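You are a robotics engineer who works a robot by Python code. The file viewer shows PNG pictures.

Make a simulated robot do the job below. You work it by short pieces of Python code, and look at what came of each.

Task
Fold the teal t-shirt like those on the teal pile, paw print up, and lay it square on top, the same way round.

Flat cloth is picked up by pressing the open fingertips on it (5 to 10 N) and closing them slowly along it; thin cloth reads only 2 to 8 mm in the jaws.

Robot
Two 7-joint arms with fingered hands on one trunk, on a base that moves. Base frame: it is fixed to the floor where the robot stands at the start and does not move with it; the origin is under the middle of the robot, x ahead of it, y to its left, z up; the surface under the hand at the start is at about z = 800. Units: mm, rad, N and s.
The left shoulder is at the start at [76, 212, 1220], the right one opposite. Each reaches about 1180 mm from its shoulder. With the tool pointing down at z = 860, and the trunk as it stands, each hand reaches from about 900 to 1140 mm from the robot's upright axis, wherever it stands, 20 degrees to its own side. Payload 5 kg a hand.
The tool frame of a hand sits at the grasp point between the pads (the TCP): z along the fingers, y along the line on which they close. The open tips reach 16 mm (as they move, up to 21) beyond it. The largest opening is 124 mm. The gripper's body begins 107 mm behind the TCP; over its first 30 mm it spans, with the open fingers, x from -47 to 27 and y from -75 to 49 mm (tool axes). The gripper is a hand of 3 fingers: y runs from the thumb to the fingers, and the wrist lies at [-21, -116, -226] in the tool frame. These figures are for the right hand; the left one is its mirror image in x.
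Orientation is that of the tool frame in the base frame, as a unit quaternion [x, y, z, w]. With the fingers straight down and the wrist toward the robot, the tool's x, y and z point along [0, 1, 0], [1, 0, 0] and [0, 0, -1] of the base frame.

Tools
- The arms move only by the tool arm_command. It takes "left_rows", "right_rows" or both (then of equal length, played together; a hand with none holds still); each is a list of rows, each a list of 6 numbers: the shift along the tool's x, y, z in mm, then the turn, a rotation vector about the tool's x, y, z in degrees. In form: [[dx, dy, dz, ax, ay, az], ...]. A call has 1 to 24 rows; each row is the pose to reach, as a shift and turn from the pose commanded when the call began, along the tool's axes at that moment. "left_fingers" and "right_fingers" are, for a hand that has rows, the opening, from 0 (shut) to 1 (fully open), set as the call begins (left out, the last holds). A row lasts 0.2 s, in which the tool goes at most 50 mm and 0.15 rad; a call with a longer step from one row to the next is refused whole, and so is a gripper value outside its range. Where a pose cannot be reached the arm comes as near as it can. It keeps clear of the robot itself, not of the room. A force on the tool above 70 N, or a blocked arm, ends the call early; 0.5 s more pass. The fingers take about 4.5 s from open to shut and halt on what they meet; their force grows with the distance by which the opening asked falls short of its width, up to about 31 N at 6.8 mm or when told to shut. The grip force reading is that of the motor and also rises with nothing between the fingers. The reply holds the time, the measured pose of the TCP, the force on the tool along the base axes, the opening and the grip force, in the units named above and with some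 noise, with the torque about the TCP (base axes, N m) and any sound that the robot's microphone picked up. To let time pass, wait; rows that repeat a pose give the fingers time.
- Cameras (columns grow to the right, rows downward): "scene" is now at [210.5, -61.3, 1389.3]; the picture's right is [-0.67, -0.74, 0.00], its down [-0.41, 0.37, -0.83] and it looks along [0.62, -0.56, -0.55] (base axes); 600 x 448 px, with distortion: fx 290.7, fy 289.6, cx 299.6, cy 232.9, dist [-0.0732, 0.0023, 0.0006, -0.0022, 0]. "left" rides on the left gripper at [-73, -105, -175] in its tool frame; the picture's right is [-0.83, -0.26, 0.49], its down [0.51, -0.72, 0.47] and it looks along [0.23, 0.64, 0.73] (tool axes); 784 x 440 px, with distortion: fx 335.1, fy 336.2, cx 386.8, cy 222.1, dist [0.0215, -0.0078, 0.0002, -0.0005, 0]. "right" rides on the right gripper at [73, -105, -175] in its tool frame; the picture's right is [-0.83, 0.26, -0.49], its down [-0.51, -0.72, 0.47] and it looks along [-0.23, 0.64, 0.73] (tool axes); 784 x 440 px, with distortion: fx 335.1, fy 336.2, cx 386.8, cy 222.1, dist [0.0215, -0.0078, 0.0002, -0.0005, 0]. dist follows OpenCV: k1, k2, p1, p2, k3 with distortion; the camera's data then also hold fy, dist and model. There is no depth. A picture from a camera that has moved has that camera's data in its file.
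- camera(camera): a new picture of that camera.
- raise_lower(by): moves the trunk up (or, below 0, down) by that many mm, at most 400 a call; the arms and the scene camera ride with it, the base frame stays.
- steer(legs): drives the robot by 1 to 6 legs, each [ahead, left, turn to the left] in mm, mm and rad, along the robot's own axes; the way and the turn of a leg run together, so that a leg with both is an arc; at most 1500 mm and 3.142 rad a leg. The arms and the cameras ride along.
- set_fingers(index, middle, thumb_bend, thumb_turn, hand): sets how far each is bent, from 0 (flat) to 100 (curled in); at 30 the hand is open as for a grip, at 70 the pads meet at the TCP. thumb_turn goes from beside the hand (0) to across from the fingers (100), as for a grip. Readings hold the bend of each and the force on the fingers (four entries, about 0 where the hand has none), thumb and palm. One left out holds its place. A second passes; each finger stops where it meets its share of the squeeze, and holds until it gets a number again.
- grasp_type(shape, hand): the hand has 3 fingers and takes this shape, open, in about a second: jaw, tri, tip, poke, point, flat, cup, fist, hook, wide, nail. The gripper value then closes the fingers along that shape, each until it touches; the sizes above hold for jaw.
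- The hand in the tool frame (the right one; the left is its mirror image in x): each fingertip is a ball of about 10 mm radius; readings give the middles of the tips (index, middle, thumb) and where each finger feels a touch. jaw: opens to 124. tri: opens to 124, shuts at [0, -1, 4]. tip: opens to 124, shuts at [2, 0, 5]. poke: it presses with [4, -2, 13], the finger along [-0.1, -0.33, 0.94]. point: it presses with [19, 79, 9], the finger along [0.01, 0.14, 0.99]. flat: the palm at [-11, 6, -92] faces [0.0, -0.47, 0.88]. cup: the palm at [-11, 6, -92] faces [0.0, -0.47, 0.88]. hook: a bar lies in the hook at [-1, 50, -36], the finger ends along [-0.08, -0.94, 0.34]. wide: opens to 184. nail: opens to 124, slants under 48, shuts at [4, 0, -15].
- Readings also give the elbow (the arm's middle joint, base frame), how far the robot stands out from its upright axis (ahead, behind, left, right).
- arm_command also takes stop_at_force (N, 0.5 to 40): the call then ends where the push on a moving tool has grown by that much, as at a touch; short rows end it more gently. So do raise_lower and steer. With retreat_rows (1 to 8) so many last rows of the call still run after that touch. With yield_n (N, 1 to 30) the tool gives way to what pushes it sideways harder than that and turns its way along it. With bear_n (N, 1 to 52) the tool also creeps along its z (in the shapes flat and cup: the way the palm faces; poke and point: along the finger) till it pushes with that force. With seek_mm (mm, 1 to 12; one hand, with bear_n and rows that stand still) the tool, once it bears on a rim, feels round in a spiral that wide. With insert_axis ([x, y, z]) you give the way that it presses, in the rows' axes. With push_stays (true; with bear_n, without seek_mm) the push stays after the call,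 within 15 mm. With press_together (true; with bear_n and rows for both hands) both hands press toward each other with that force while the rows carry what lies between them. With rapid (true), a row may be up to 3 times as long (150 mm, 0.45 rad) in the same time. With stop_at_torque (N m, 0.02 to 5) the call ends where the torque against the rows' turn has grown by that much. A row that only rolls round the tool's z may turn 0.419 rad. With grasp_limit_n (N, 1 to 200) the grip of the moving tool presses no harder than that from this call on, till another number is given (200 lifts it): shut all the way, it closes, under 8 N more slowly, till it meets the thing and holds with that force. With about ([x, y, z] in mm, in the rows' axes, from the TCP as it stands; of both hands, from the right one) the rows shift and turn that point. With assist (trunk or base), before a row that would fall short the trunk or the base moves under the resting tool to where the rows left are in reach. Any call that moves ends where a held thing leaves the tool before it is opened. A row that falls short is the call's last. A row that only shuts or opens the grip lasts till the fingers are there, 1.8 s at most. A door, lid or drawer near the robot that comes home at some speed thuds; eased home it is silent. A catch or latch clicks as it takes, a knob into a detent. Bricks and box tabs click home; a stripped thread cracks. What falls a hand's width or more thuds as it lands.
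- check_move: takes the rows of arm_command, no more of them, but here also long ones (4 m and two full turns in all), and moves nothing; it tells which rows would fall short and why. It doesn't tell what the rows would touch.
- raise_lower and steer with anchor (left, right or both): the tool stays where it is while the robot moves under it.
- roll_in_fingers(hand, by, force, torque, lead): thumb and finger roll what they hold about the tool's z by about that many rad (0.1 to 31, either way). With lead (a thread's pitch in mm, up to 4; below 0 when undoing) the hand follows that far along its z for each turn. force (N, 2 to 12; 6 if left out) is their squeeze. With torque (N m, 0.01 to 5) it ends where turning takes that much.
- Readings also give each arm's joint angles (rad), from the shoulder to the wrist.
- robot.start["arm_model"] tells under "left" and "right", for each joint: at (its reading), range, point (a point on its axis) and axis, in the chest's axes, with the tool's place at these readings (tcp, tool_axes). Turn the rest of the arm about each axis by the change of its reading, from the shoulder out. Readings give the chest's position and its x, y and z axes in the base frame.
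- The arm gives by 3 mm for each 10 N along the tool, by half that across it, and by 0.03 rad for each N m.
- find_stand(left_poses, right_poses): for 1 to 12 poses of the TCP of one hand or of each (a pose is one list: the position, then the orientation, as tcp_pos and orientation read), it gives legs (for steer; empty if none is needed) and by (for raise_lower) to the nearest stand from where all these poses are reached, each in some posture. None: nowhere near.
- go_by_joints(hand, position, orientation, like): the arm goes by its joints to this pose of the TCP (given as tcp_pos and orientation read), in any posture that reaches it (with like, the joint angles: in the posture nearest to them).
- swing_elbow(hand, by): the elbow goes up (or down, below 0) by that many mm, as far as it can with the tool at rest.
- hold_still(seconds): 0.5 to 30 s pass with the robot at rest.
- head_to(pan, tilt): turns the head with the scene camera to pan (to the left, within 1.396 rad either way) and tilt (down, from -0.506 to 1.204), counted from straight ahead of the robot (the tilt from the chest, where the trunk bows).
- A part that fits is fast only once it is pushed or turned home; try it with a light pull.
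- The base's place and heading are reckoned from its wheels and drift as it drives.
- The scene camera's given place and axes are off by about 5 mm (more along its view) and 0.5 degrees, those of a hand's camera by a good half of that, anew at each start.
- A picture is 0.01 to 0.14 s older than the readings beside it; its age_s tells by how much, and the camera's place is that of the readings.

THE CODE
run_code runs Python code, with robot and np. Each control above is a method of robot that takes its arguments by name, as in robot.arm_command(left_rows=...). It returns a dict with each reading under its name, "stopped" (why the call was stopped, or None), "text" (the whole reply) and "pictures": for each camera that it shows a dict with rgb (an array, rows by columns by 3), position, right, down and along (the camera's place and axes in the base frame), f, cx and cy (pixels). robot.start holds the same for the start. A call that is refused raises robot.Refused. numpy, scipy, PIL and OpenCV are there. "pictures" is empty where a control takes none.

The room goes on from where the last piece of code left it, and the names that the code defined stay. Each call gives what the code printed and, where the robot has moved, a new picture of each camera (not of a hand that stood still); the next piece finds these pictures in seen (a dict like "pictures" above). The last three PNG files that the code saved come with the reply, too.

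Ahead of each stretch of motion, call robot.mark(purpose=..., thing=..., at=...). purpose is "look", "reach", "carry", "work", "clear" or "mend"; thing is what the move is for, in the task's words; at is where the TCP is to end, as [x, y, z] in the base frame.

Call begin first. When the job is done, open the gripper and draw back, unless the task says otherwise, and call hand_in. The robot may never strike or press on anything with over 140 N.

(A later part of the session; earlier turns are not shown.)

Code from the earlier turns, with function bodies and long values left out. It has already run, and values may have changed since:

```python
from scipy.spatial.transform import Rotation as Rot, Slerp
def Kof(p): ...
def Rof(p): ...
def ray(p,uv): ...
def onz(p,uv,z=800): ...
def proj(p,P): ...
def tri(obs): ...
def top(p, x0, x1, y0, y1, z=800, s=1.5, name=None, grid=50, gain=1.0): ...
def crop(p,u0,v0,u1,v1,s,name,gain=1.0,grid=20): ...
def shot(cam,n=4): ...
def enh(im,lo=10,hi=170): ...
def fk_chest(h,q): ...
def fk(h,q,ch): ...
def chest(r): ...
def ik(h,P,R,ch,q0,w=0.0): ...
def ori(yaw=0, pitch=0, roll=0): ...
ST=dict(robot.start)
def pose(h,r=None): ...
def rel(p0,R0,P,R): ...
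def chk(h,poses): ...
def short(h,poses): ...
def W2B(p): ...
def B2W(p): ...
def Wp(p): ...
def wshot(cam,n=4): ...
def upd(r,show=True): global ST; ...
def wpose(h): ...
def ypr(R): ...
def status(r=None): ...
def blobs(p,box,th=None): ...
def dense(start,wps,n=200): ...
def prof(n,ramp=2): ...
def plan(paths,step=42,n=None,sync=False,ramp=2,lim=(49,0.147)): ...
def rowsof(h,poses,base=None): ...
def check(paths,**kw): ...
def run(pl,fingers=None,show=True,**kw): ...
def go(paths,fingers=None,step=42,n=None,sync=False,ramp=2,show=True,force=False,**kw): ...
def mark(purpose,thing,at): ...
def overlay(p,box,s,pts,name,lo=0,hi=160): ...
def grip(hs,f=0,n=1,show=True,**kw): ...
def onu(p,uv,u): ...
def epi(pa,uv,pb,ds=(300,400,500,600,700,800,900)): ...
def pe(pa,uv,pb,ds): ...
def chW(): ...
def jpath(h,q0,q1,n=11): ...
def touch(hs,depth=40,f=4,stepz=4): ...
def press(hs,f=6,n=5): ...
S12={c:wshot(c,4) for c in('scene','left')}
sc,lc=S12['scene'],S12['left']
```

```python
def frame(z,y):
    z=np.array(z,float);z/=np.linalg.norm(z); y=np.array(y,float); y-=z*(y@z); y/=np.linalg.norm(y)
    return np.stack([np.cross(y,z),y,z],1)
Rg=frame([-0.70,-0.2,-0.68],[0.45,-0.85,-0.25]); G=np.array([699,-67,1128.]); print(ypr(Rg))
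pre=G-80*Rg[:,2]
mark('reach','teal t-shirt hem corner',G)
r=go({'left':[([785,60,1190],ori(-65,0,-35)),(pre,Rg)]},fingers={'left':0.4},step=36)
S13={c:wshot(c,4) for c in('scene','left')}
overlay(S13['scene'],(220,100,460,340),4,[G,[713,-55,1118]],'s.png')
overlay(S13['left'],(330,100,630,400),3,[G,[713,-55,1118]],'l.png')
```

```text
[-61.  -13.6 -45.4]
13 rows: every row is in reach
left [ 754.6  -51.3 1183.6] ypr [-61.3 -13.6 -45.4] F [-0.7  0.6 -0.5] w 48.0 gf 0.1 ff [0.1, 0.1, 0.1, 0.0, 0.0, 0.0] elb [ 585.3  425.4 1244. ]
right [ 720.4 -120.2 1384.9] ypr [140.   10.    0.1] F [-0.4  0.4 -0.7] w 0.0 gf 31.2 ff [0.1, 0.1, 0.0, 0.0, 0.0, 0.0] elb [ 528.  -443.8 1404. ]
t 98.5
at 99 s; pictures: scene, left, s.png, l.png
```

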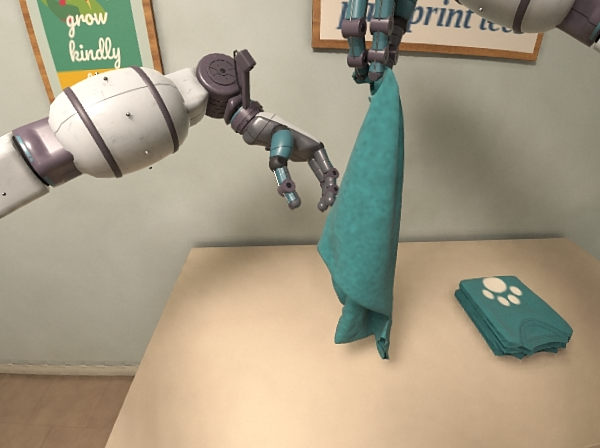

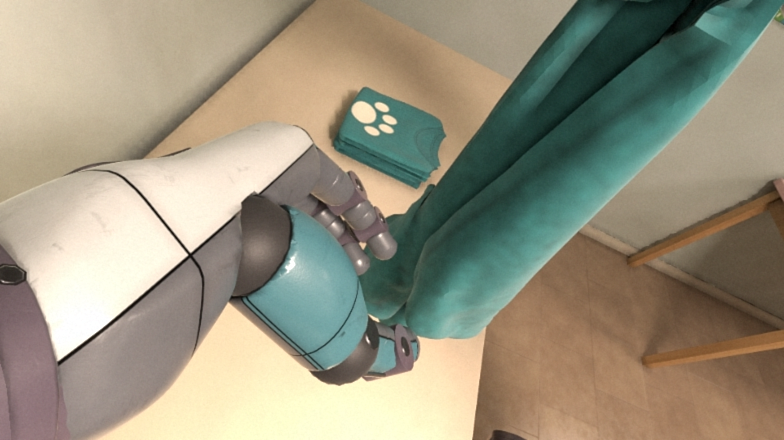

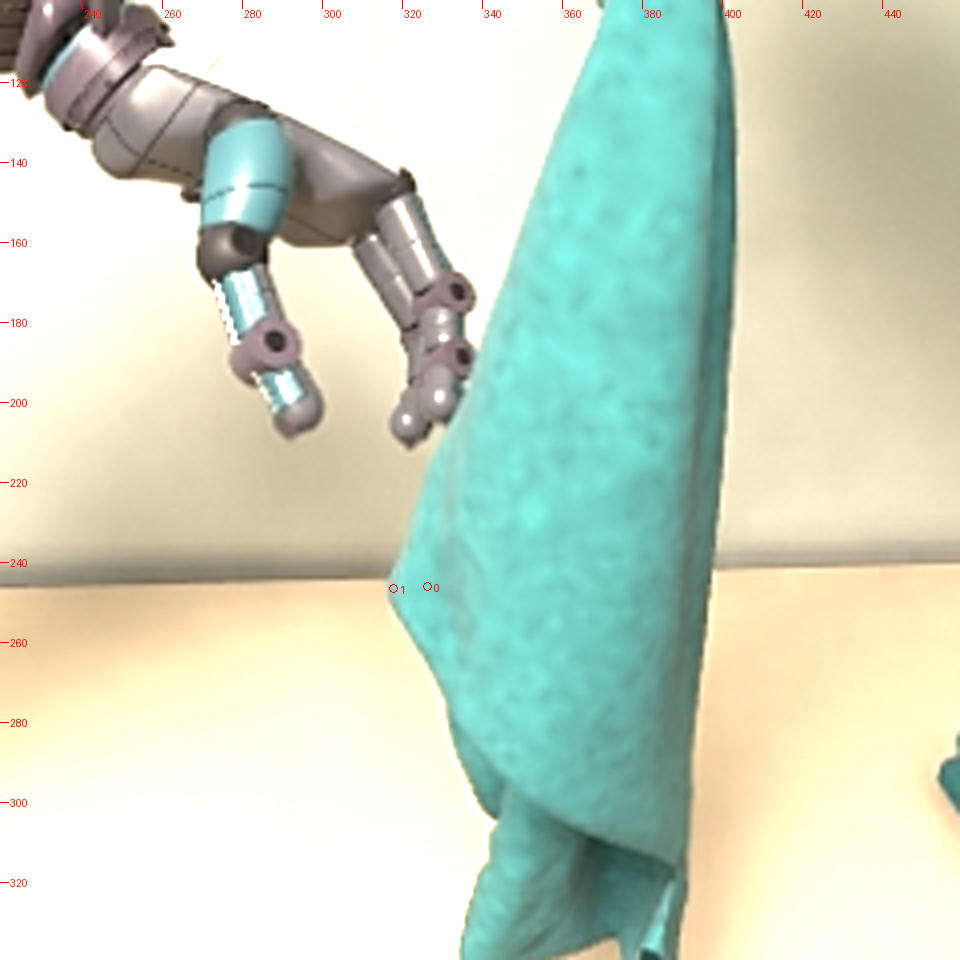

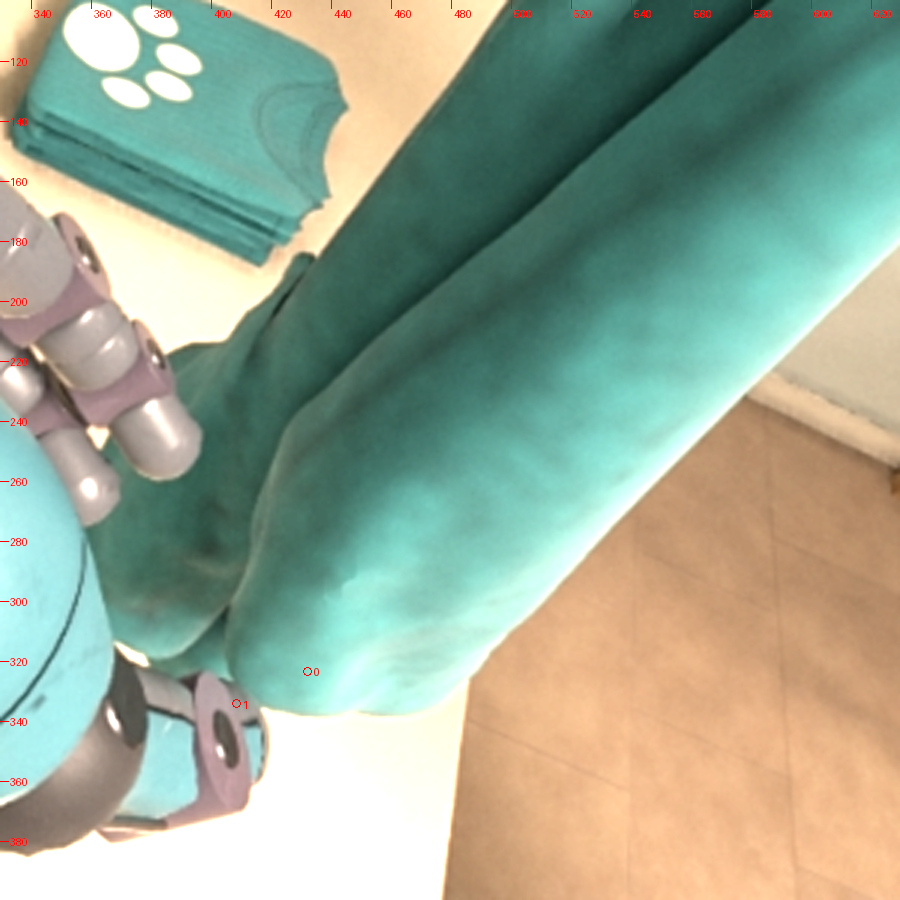

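```python
G=np.array([698,-68,1127.])
r=go({'left':[(G,Rg)]},step=22,show=False)
p=wshot('left',2); enh(crop(p,300,150,560,420,3,None),0,160).save('l0.png')
r=grip(['left'],0)
print(ST['left_fingertips'])
p=wshot('left',2); enh(crop(p,300,150,560,420,3,None),0,160).save('l1.png')
```

```text
6 rows: every row is in reach
left [ 697.3  -66.9 1127.4] ypr [-61.1 -13.3 -45.4] F [-0.8  0.2 -0.2] w 0.0 gf 31.2 ff [0.1, 0.0, 0.0, 0.0, 0.0, 0.1] elb [ 571.2  451.7 1217. ]
right [ 720.2 -120.  1384.7] ypr [140.    9.9  -0. ] F [ 0.3  1.2 -1.4] w 0.0 gf 31.3 ff [0.1, 0.0, 0.0, 0.1, 0.0, 0.0] elb [ 528.2 -444.7 1404.8]
t 104.2
[[-8.0, 3.7, 4.9], [14.7, -2.2, 0.8], [3.0, -11.5, 3.7]]
at 105 s; pictures: scene, left, l0.png, l1.png
```

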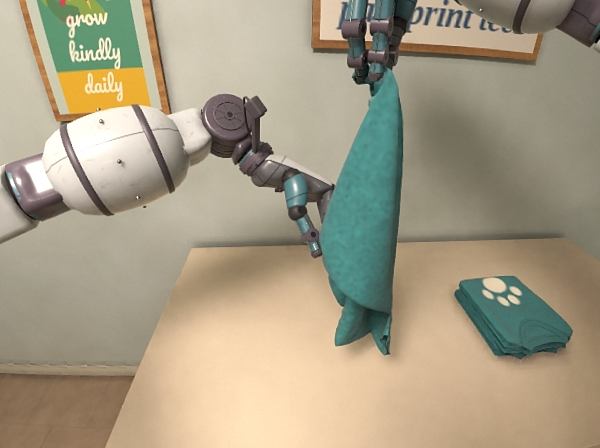

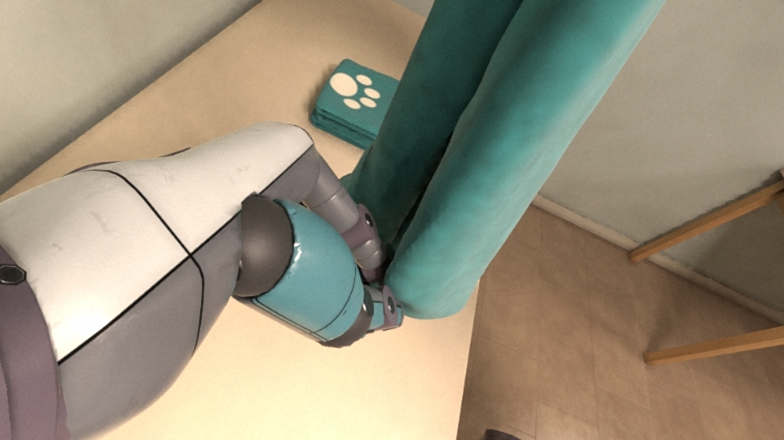

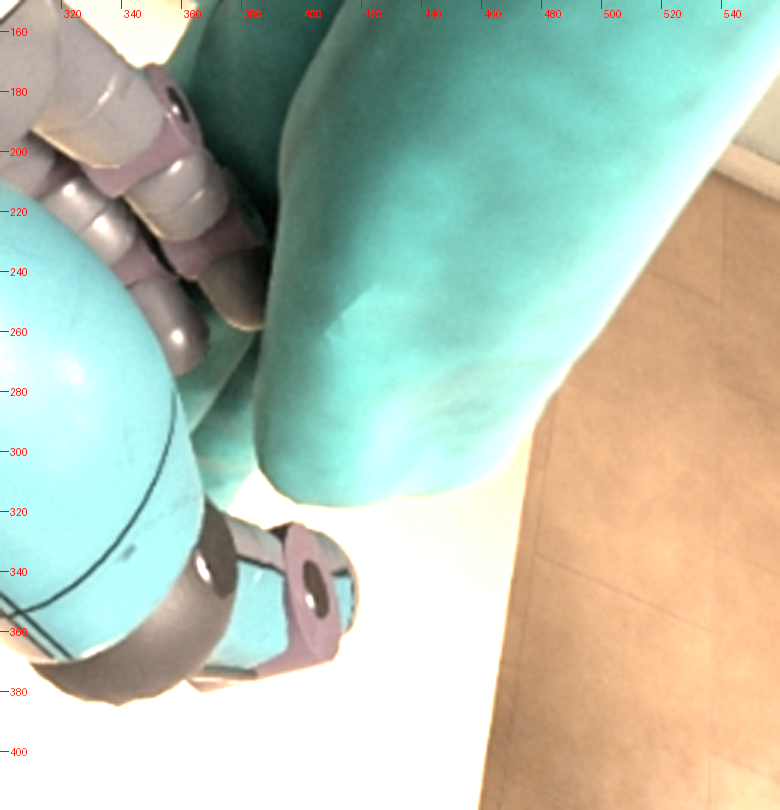

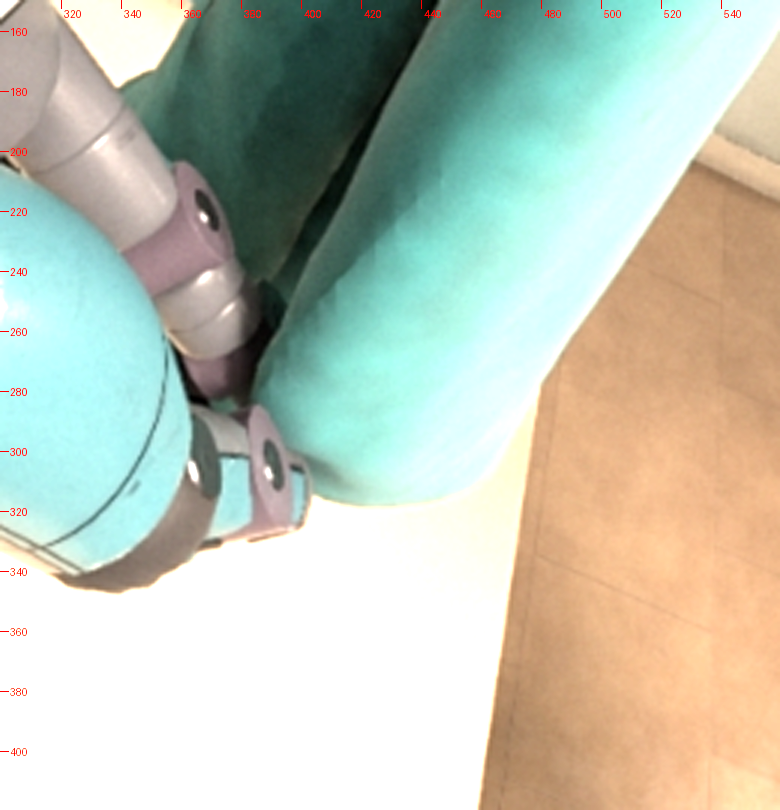

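```python
def sl(Ra,Rb,t): return Slerp([0,1],Rot.from_matrix([Ra,Rb]))([t]).as_matrix()[0]
pl0,Rl0=wpose('left'); pr0,Rr0=wpose('right')
Rl1=ori(-20,15,0); Rr1=ori(65,10,-20)
d0=(pl0-pr0)/np.linalg.norm(pl0-pr0); pr1=np.array([860,-180,1350.])
pa={'left':[],'right':[]}
for t in (0.25,0.5,0.75,1):
    pr=pr0+(pr1-pr0)*t
    a=np.arccos(d0[1]); d=(np.sin((1-t)*a)*d0+np.sin(t*a)*np.array([0,1,0]))/np.sin(a)
    pa['right'].append((pr,sl(Rr0,Rr1,t))); pa['left'].append((pr+258*d,sl(Rl0,Rl1,t)))
mark('work','teal t-shirt',pa['left'][-1][0])
r=go(pa,step=30,sync=True)
S14={c:wshot(c,4) for c in('scene','left','right')}
enh(crop(S14['scene'],180,40,460,380,3,None),10,170).save('s.png')
```

```text
18 rows: every row is in reach
left [ 859.9   77.8 1349.8] ypr [-19.8  14.9   0.2] F [ 0.5  0.8 -0.5] w 0.0 gf 31.0 ff [0.0, 0.0, 0.1, 0.0, 0.1, 0.0] elb [ 492.4  511.5 1387. ]
right [ 859.9 -180.  1350.7] ypr [ 65.3   9.9 -20.1] F [ 0.5  0.3 -0.6] w 0.0 gf 31.1 ff [0.0, 0.0, 0.1, 0.0, 0.0, 0.0] elb [ 412.6 -559.7 1419. ]
t 108.7
at 111 s; pictures: scene, right, left, s.png
```

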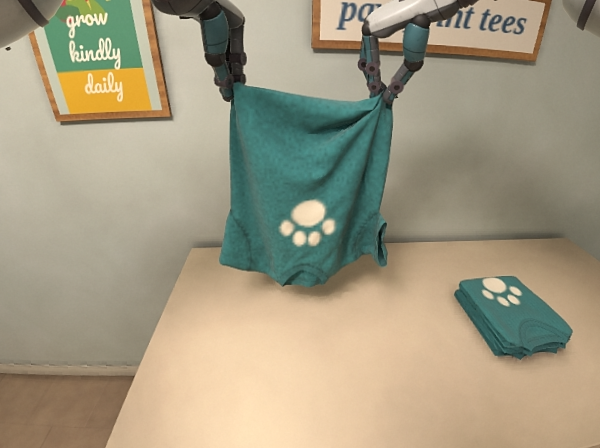

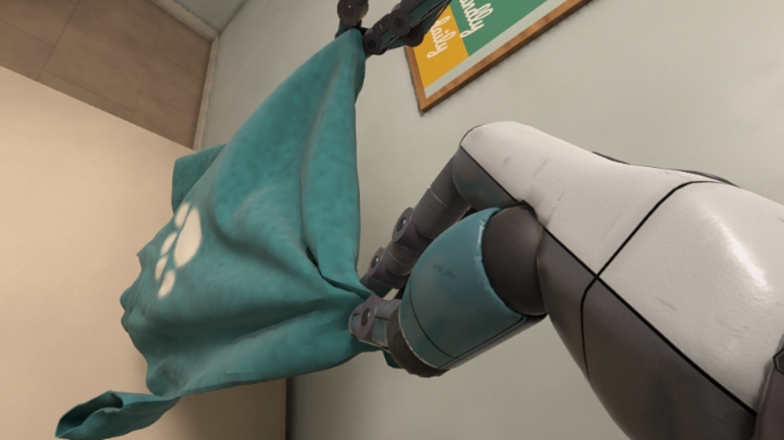

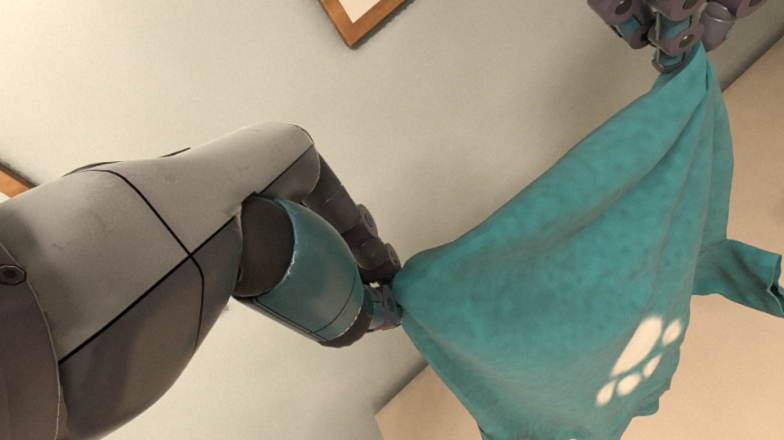

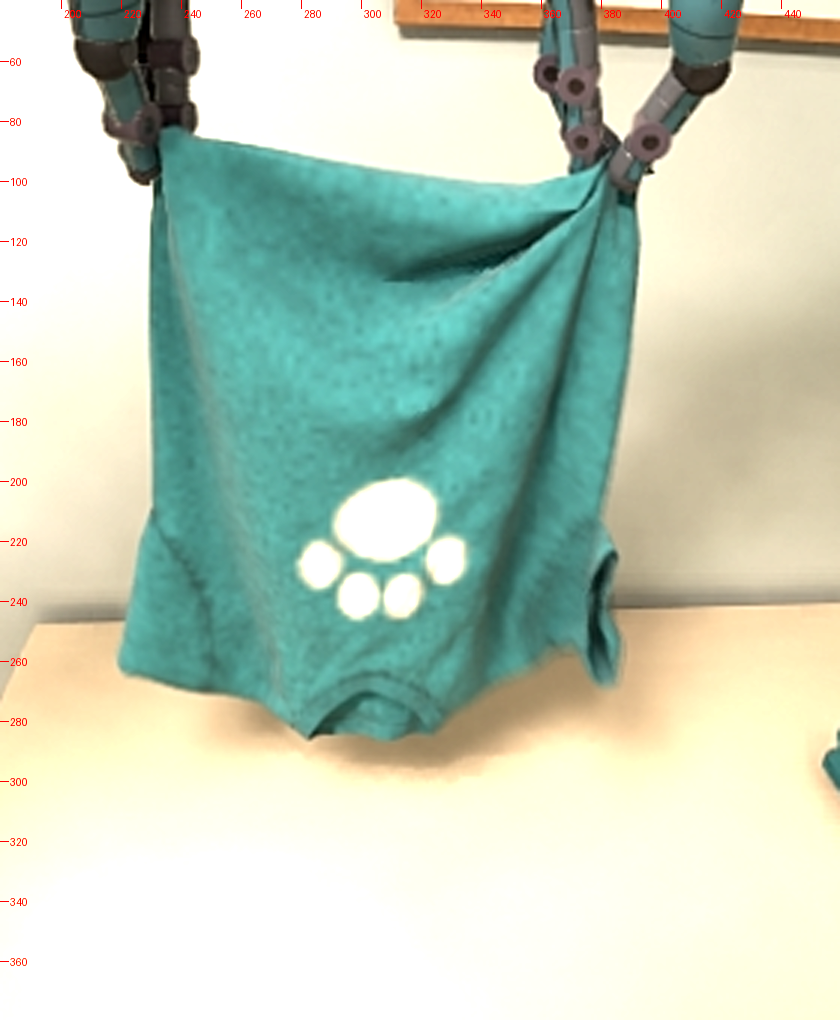

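```python
sc,lc,rc=S14['scene'],S14['left'],S14['right']
print('collar R',tri([(sc,(325,283)),(rc,(122,321))]),'collar L',tri([(sc,(283,286)),(rc,(121,298))]))
print('paw',tri([(sc,(308,213)),(rc,(189,235)),(lc,(637,346))]))
print('toes',tri([(sc,(328,226)),(rc,(167,285)),(lc,(674,331))]),tri([(sc,(286,227)),(rc,(182,214)),(lc,(605,393))]))
print('sleeve R top',tri([(sc,(382,267)),(rc,(57,432))]))
print('armpit R',tri([(sc,(380,212)),(rc,(180,397)),(lc,(727,239))]))
enh(crop(rc,30,120,330,440,4,None),10,150).save('r.png')
```

```text
collar R (array([847.3, -93.4, 919. ]), [0.6907750721711472, 0.6907750721710579]) collar L (array([864.7, -18. , 877.9]), [31.009368247186742, 31.00936824718677])
paw (array([ 828.1,  -51.4, 1121.7]), [3.838851501554018, 3.175957144715857, 3.6307400282207767])
toes (array([ 828. ,  -95.1, 1089.1]), [5.5883119584079255, 4.5341037400135935, 4.40209191133256]) (array([ 832. ,   -5.9, 1086.3]), [3.910255321409353, 3.8418203760594136, 3.5331799718606836])
sleeve R top (array([ 797.5, -214.4,  998.9]), [5.4348701488669455, 5.434870148866822])
armpit R (array([ 846.1, -204.8, 1109.1]), [3.1258049782686608, 5.073443579049492, 6.093015157521499])
at 111 s; pictures: r.png
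```

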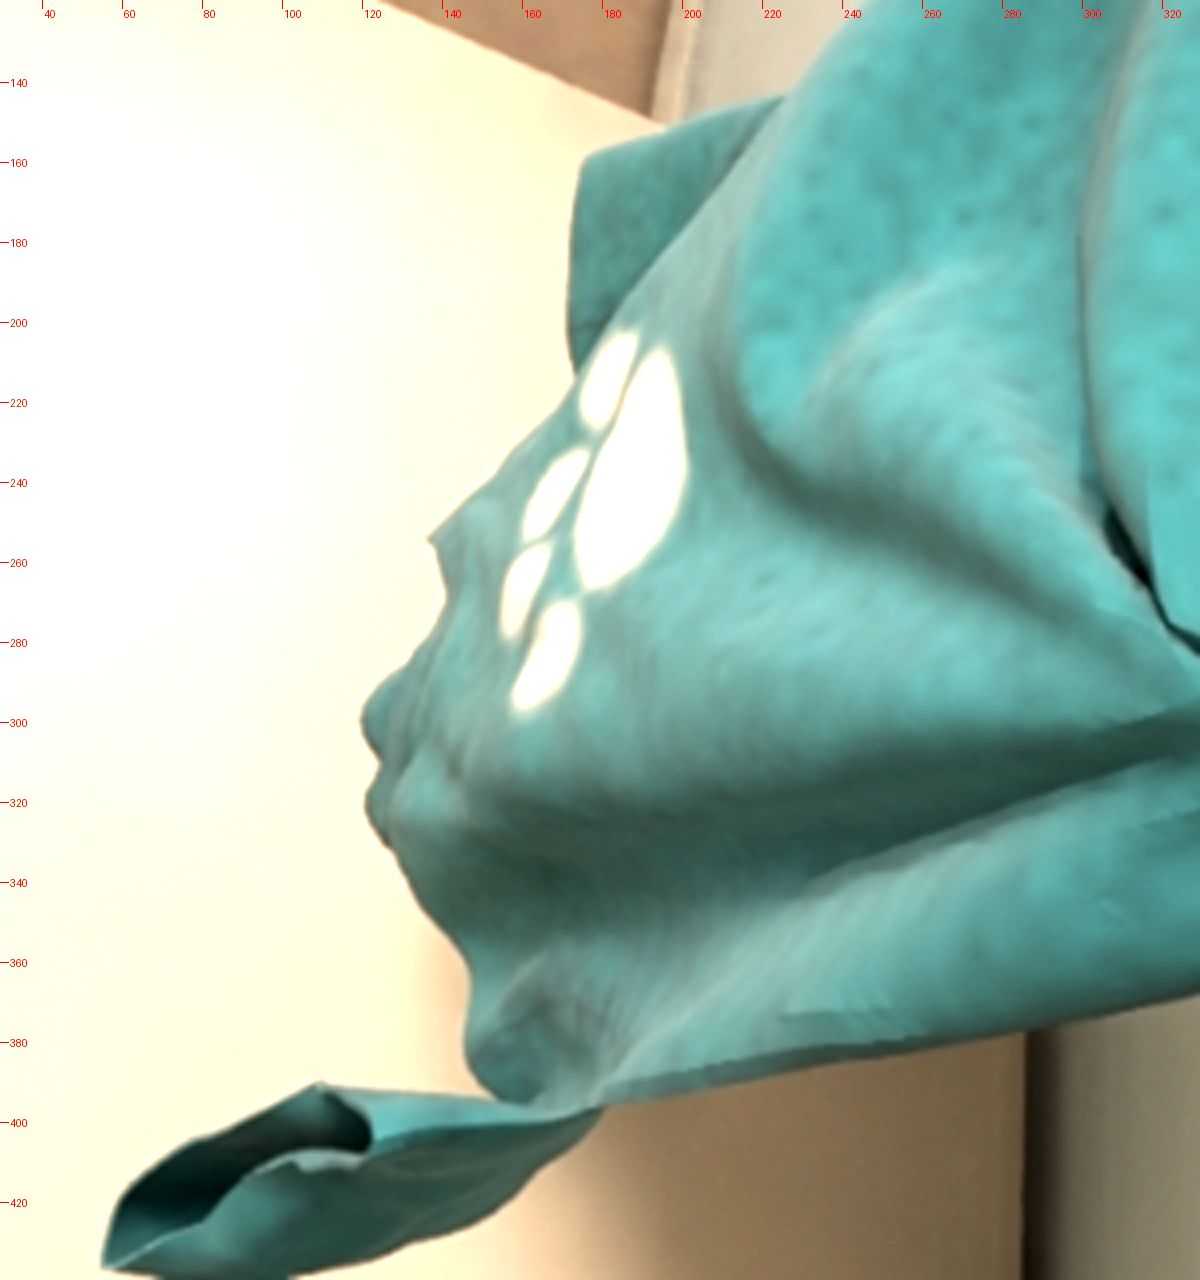

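```python
def both(u,vc,z,w,Rl,Rr): return (np.array([u,vc+w/2,z]),Rl),(np.array([u,vc-w/2,z]),Rr)
def pack(ws): return {'left':[w[0] for w in ws],'right':[w[1] for w in ws]}
ws=[both(990,-120,1310,264,ori(-20,20),ori(60,10,-25)),both(1020,-140,1250,264,ori(-20,20),ori(60,10,-25)),both(980,-140,1195,264,ori(-20,20),ori(60,10,-25)),both(900,-135,1130,264,ori(-22,20),ori(60,10,-25))]
mark('carry','teal t-shirt',[900,-135,1130])
r=go(pack(ws),step=28,sync=True)
S15={c:wshot(c,3) for c in('scene','left','right')}
enh(crop(S15['scene'],220,150,460,330,5,None),10,170).save('s.png')
```

```text
17 rows: every row is in reach
left [ 899.9   -3.5 1129.7] ypr [-21.9  20.1  -0.1] F [ 0.3  0.  -0.3] w 0.0 gf 31.2 ff [0.0, 0.0, 0.1, 0.0, 0.1, 0.0] elb [ 545.5  485.4 1285.9]
right [ 899.3 -266.8 1129.1] ypr [ 60.1  10.1 -24.9] F [ 0.2  0.  -0.2] w 0.0 gf 31.1 ff [0.0, 0.0, 0.0, 0.0, 0.1, 0.1] elb [ 391.5 -609.9 1333. ]
t 114.9
at 116 s; pictures: scene, right, left, s.png
```

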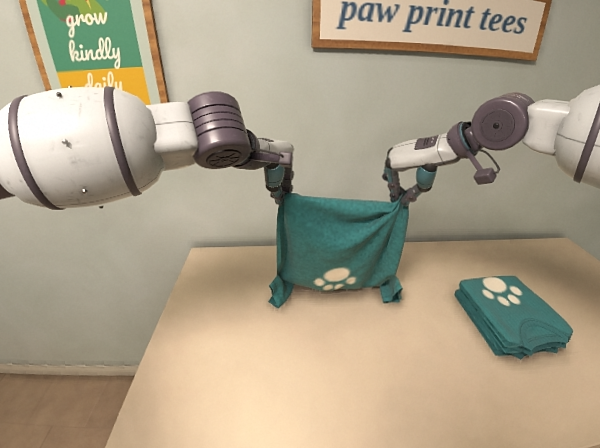

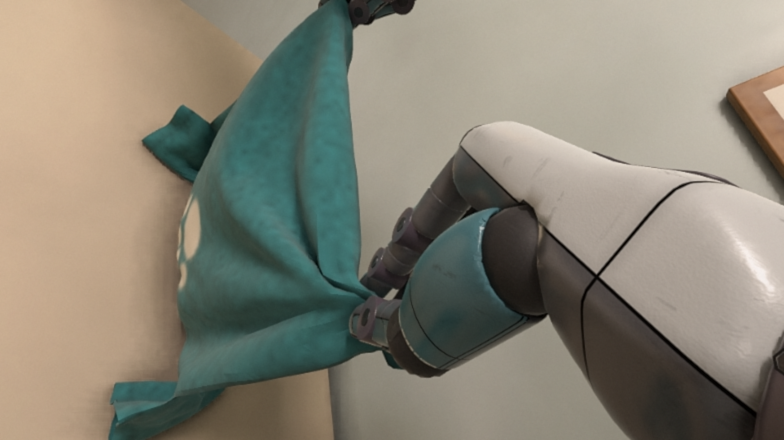

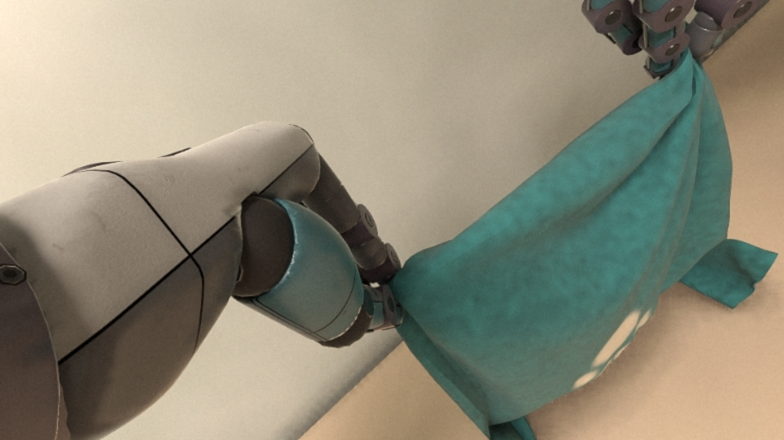

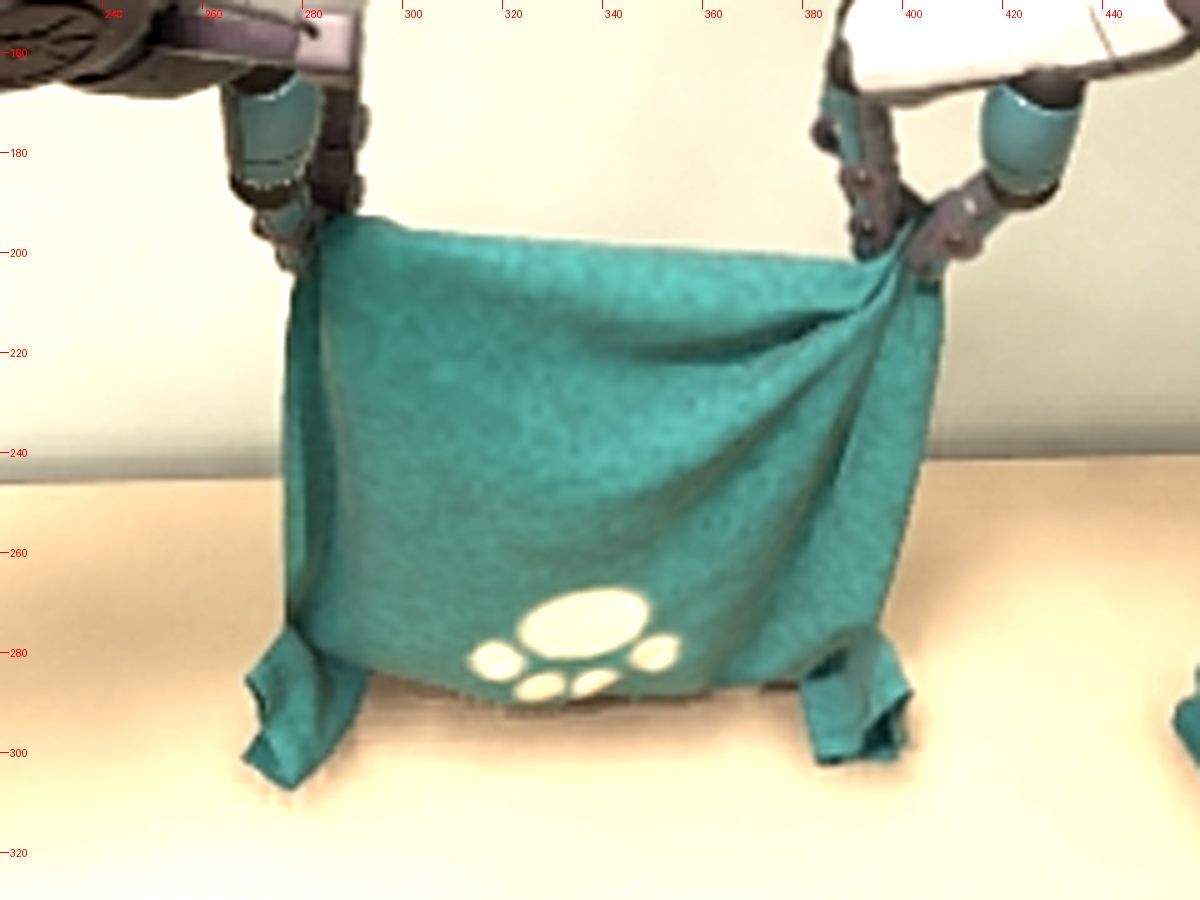

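```python
sc,lc,rc=S15['scene'],S15['left'],S15['right']
print('L tip',tri([(sc,(278,307)),(rc,(143,141))]),'L low',tri([(sc,(268.5,285)),(rc,(183,106))]))
print('L pit',tri([(sc,(278,275)),(lc,(489,424))]))
print('R tip',tri([(sc,(384,302)),(rc,(114,383)),(lc,(733,308))]),'R low',tri([(sc,(402,288)),(lc,(777,254))]))
print('R pit',tri([(sc,(395,275)),(lc,(727,239))]))
print('toe',tri([(sc,(350,280)),(lc,(643,320))]))
enh(crop(rc,90,80,300,440,3,None),10,150).save('r.png')
enh(crop(lc,560,200,784,400,4,None),10,150).save('l.png')
```

```text
L tip (array([889.4,  24.5, 795.7]), [2.099260734705517, 2.099260734705539]) L low (array([900.9,  47.3, 868.1]), [1.641825595501764, 1.641825595501851])
L pit (array([948.3,  17.8, 863.4]), [5.553745384835631, 5.553745384835631])
R tip (array([ 886.3, -275.9,  800.2]), [3.5321998789139806, 2.362731798892743, 2.261242684514878]) R low (array([ 859.1, -300.9,  879.6]), [1.7038142274342183, 1.7038142274341075])
R pit (array([ 888.8, -288.2,  899.2]), [1.375905560636826, 1.3759055606366297])
toe (array([ 900.8, -174. ,  879.3]), [4.19150327926579, 4.191503279265783])
at 116 s; pictures: r.png, l.png
```

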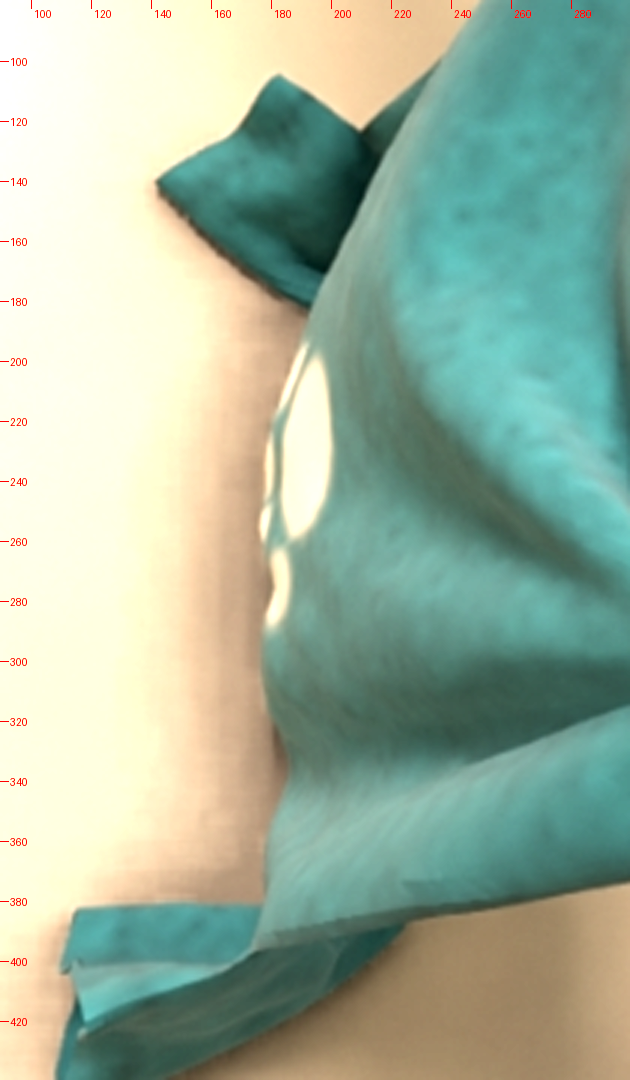

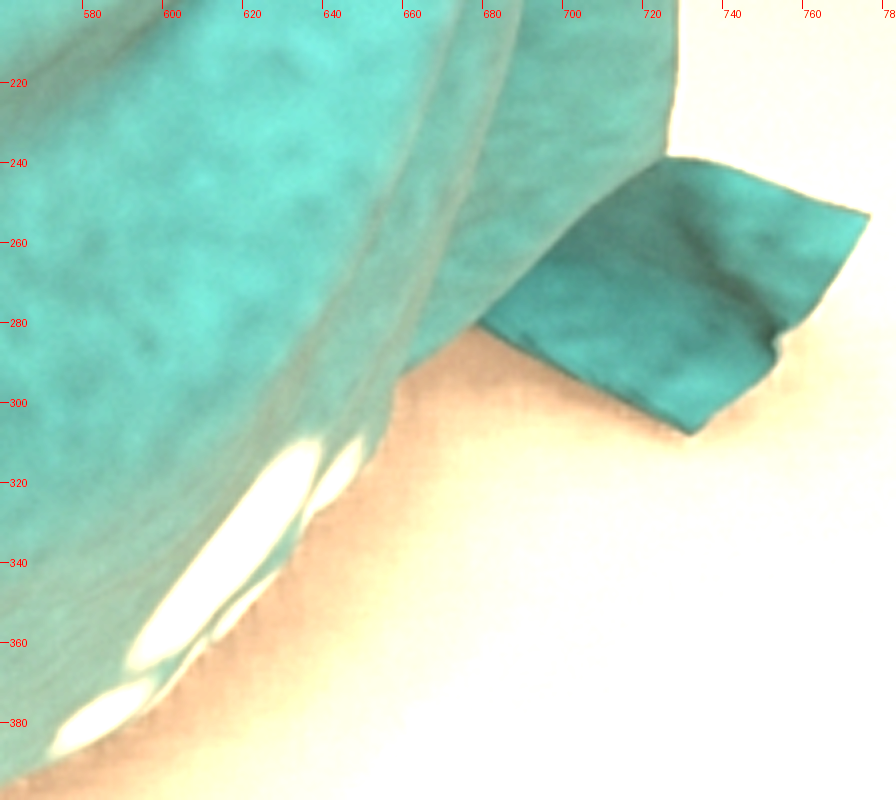

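```python
ws=[both(835,-118,1075,264,ori(-27,18,5),ori(62,10,-27)),both(760,-108,1020,264,ori(-32,16,10),ori(64,10,-30))]
mark('carry','teal t-shirt',[760,-108,1020])
r=go(pack(ws),step=22,sync=True)
S16={c:wshot(c,3) for c in('scene','left','right')}
enh(crop(S16['scene'],200,180,480,380,4,None),10,170).save('s.png')
```

```text
11 rows: every row is in reach
left [ 760.7   23.6 1021.1] ypr [-31.8  16.1   9.7] F [ 0.4  0.1 -0.3] w 0.0 gf 30.9 ff [0.0, 0.0, 0.0, 0.1, 0.0, 0.0] elb [ 512.5  532.6 1249. ]
right [ 760.3 -239.5 1020.5] ypr [ 63.6   9.8 -29.9] F [ 0.8  0.1 -0.3] w 0.0 gf 31.2 ff [0.0, 0.0, 0.0, 0.0, 0.1, 0.0] elb [ 317.4 -656.6 1275.1]
t 118.3
at 119 s; pictures: scene, right, left, s.png
```

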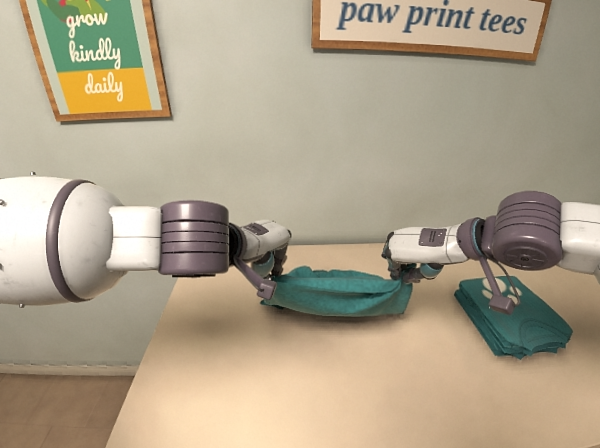

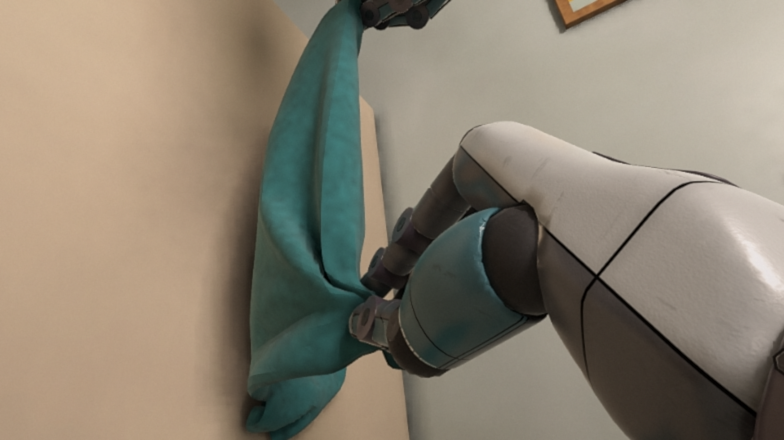

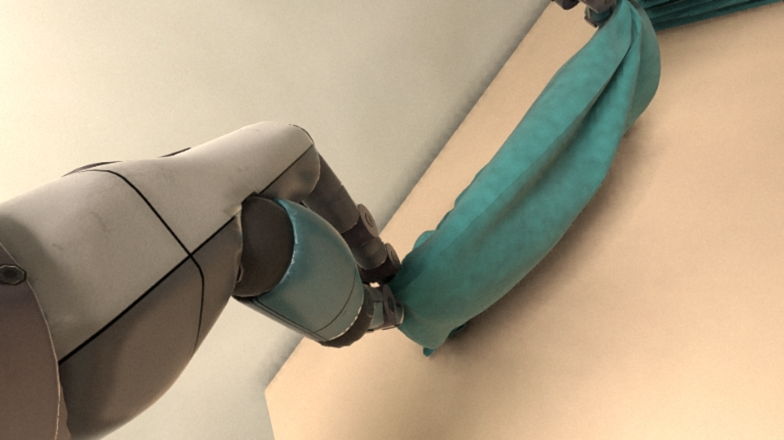

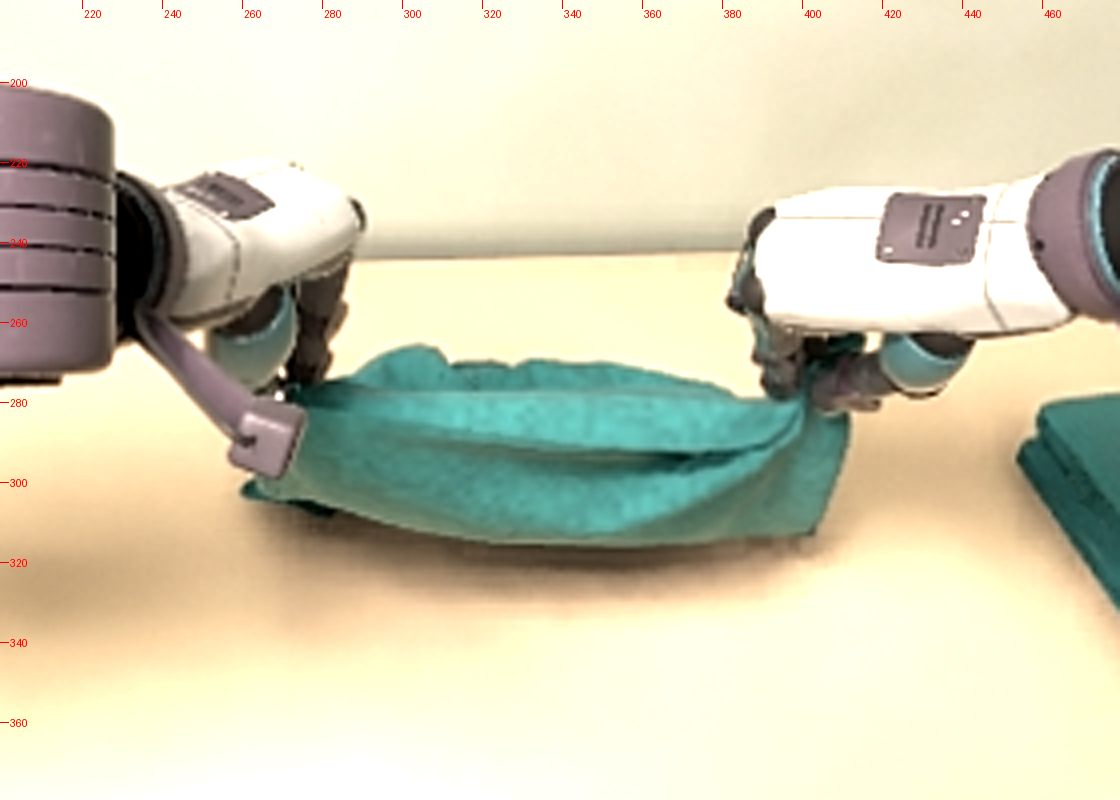

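```python
print(onz(S16['scene'],(330,270),810),onz(S16['scene'],(305,266),820))
ws=[both(665,-100,925,266,ori(-42,14,15),ori(68,8,-30)),both(600,-95,860,266,ori(-50,12,18),ori(72,6,-28)),both(580,-95,838,266,ori(-52,12,18),ori(74,6,-28))]
mark('carry','teal t-shirt',[580,-95,838])
r=go(pack(ws),step=24,sync=True)
mark('look','teal t-shirt',[580,-95,838])
r=upd(robot.head_to(pan=-0.1,tilt=0.9),False)
S17={c:wshot(c,3) for c in('scene','left','right')}
enh(top(S17['scene'],470,1130,-450,260,z=805,s=1.6,grid=50),0,190).save('t.png')
```

```text
[1029.9 -138.6  810. ] [1042.3  -59.7  820. ]
13 rows: every row is in reach
left [580.6  39.5 836.9] ypr [-52.4  12.1  18.2] F [ 0.5 -0.9  0. ] w 0.0 gf 30.5 ff [0.0, 0.0, 0.1, 0.1, 0.0, 0.0] elb [ 474.2  562.5 1139.1]
right [ 579.9 -228.7  838.2] ypr [ 73.9   6.1 -28.1] F [1.  1.  0.3] w 0.0 gf 31.1 ff [0.0, 0.0, 0.0, 0.1, 0.1, 0.1] elb [ 243.8 -679.9 1213.9]
t 121.8
at 123 s; pictures: scene, right, left, t.png
```

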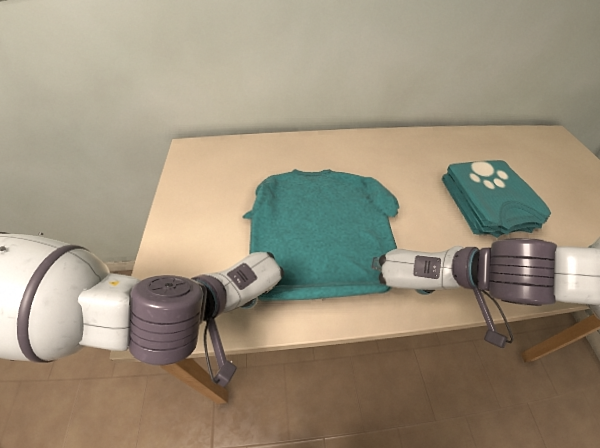

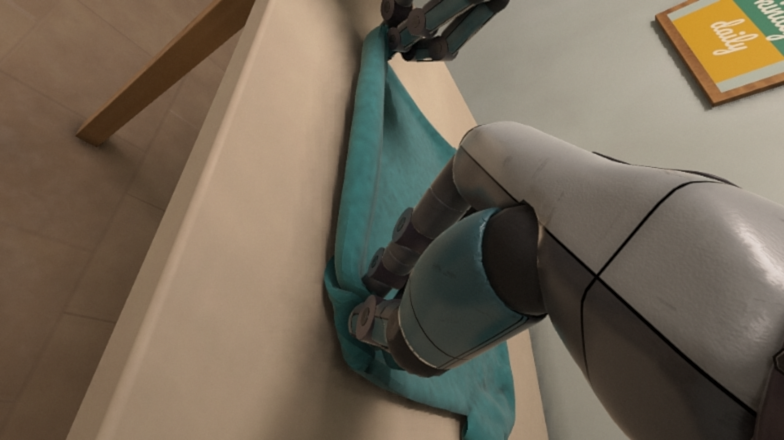

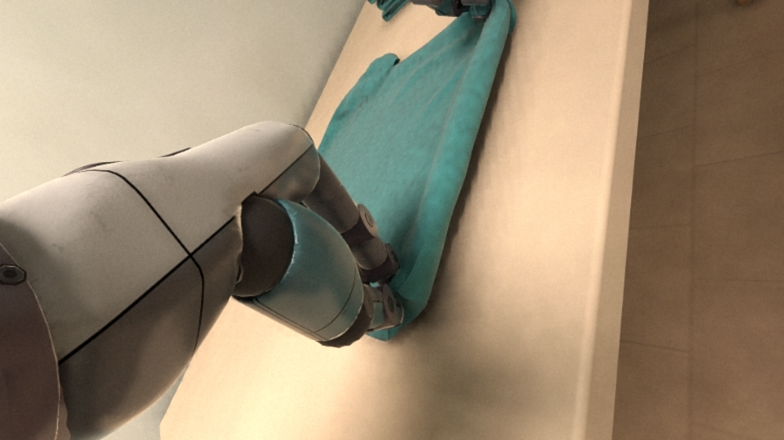

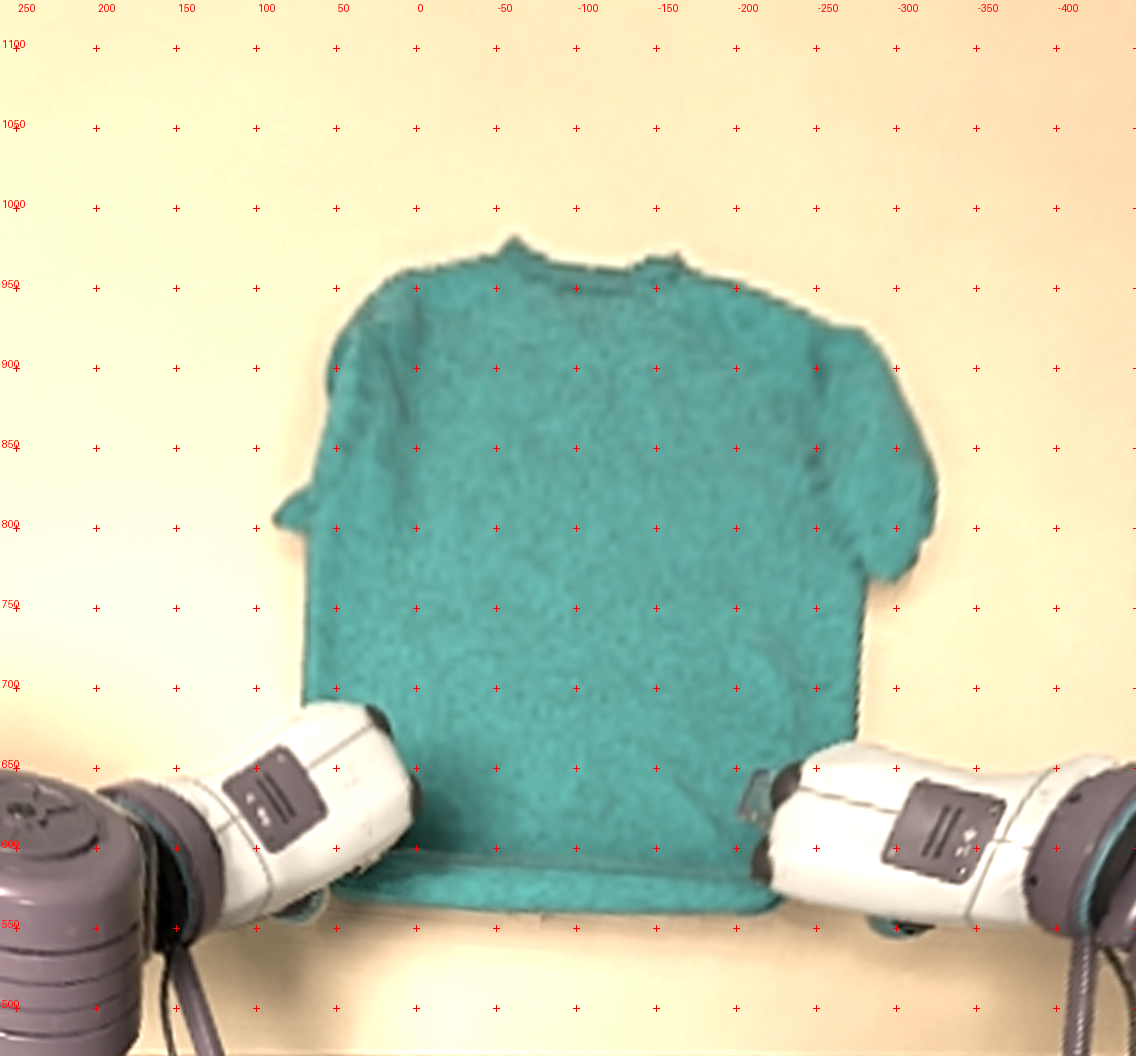

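```python
mark('clear','teal t-shirt',[540,-95,850])
r=grip(['left','right'],0.25)
S18={c:wshot(c,3) for c in('scene','left','right')}
enh(crop(S18['left'],300,150,560,400,4,None),0,160).save('l.png')
enh(crop(S18['right'],280,190,540,440,4,None),0,130).save('r.png')
```

```text
left [580.8  39.7 837.1] ypr [-52.4  12.1  18.2] F [0.4 0.6 0. ] w 34.1 gf 0.0 ff [0.0, 0.0, 0.0, 0.0, 0.0, 0.1] elb [ 474.   563.5 1140. ]
right [ 580.1 -228.8  838.2] ypr [ 74.    6.1 -28.1] F [ 0.8 -0.4 -0.2] w 31.3 gf 0.0 ff [0.0, 0.0, 0.0, 0.1, 0.1, 0.1] elb [ 243.8 -679.9 1213.9]
t 124.5
at 124 s; pictures: scene, right, left, l.png, r.png
```

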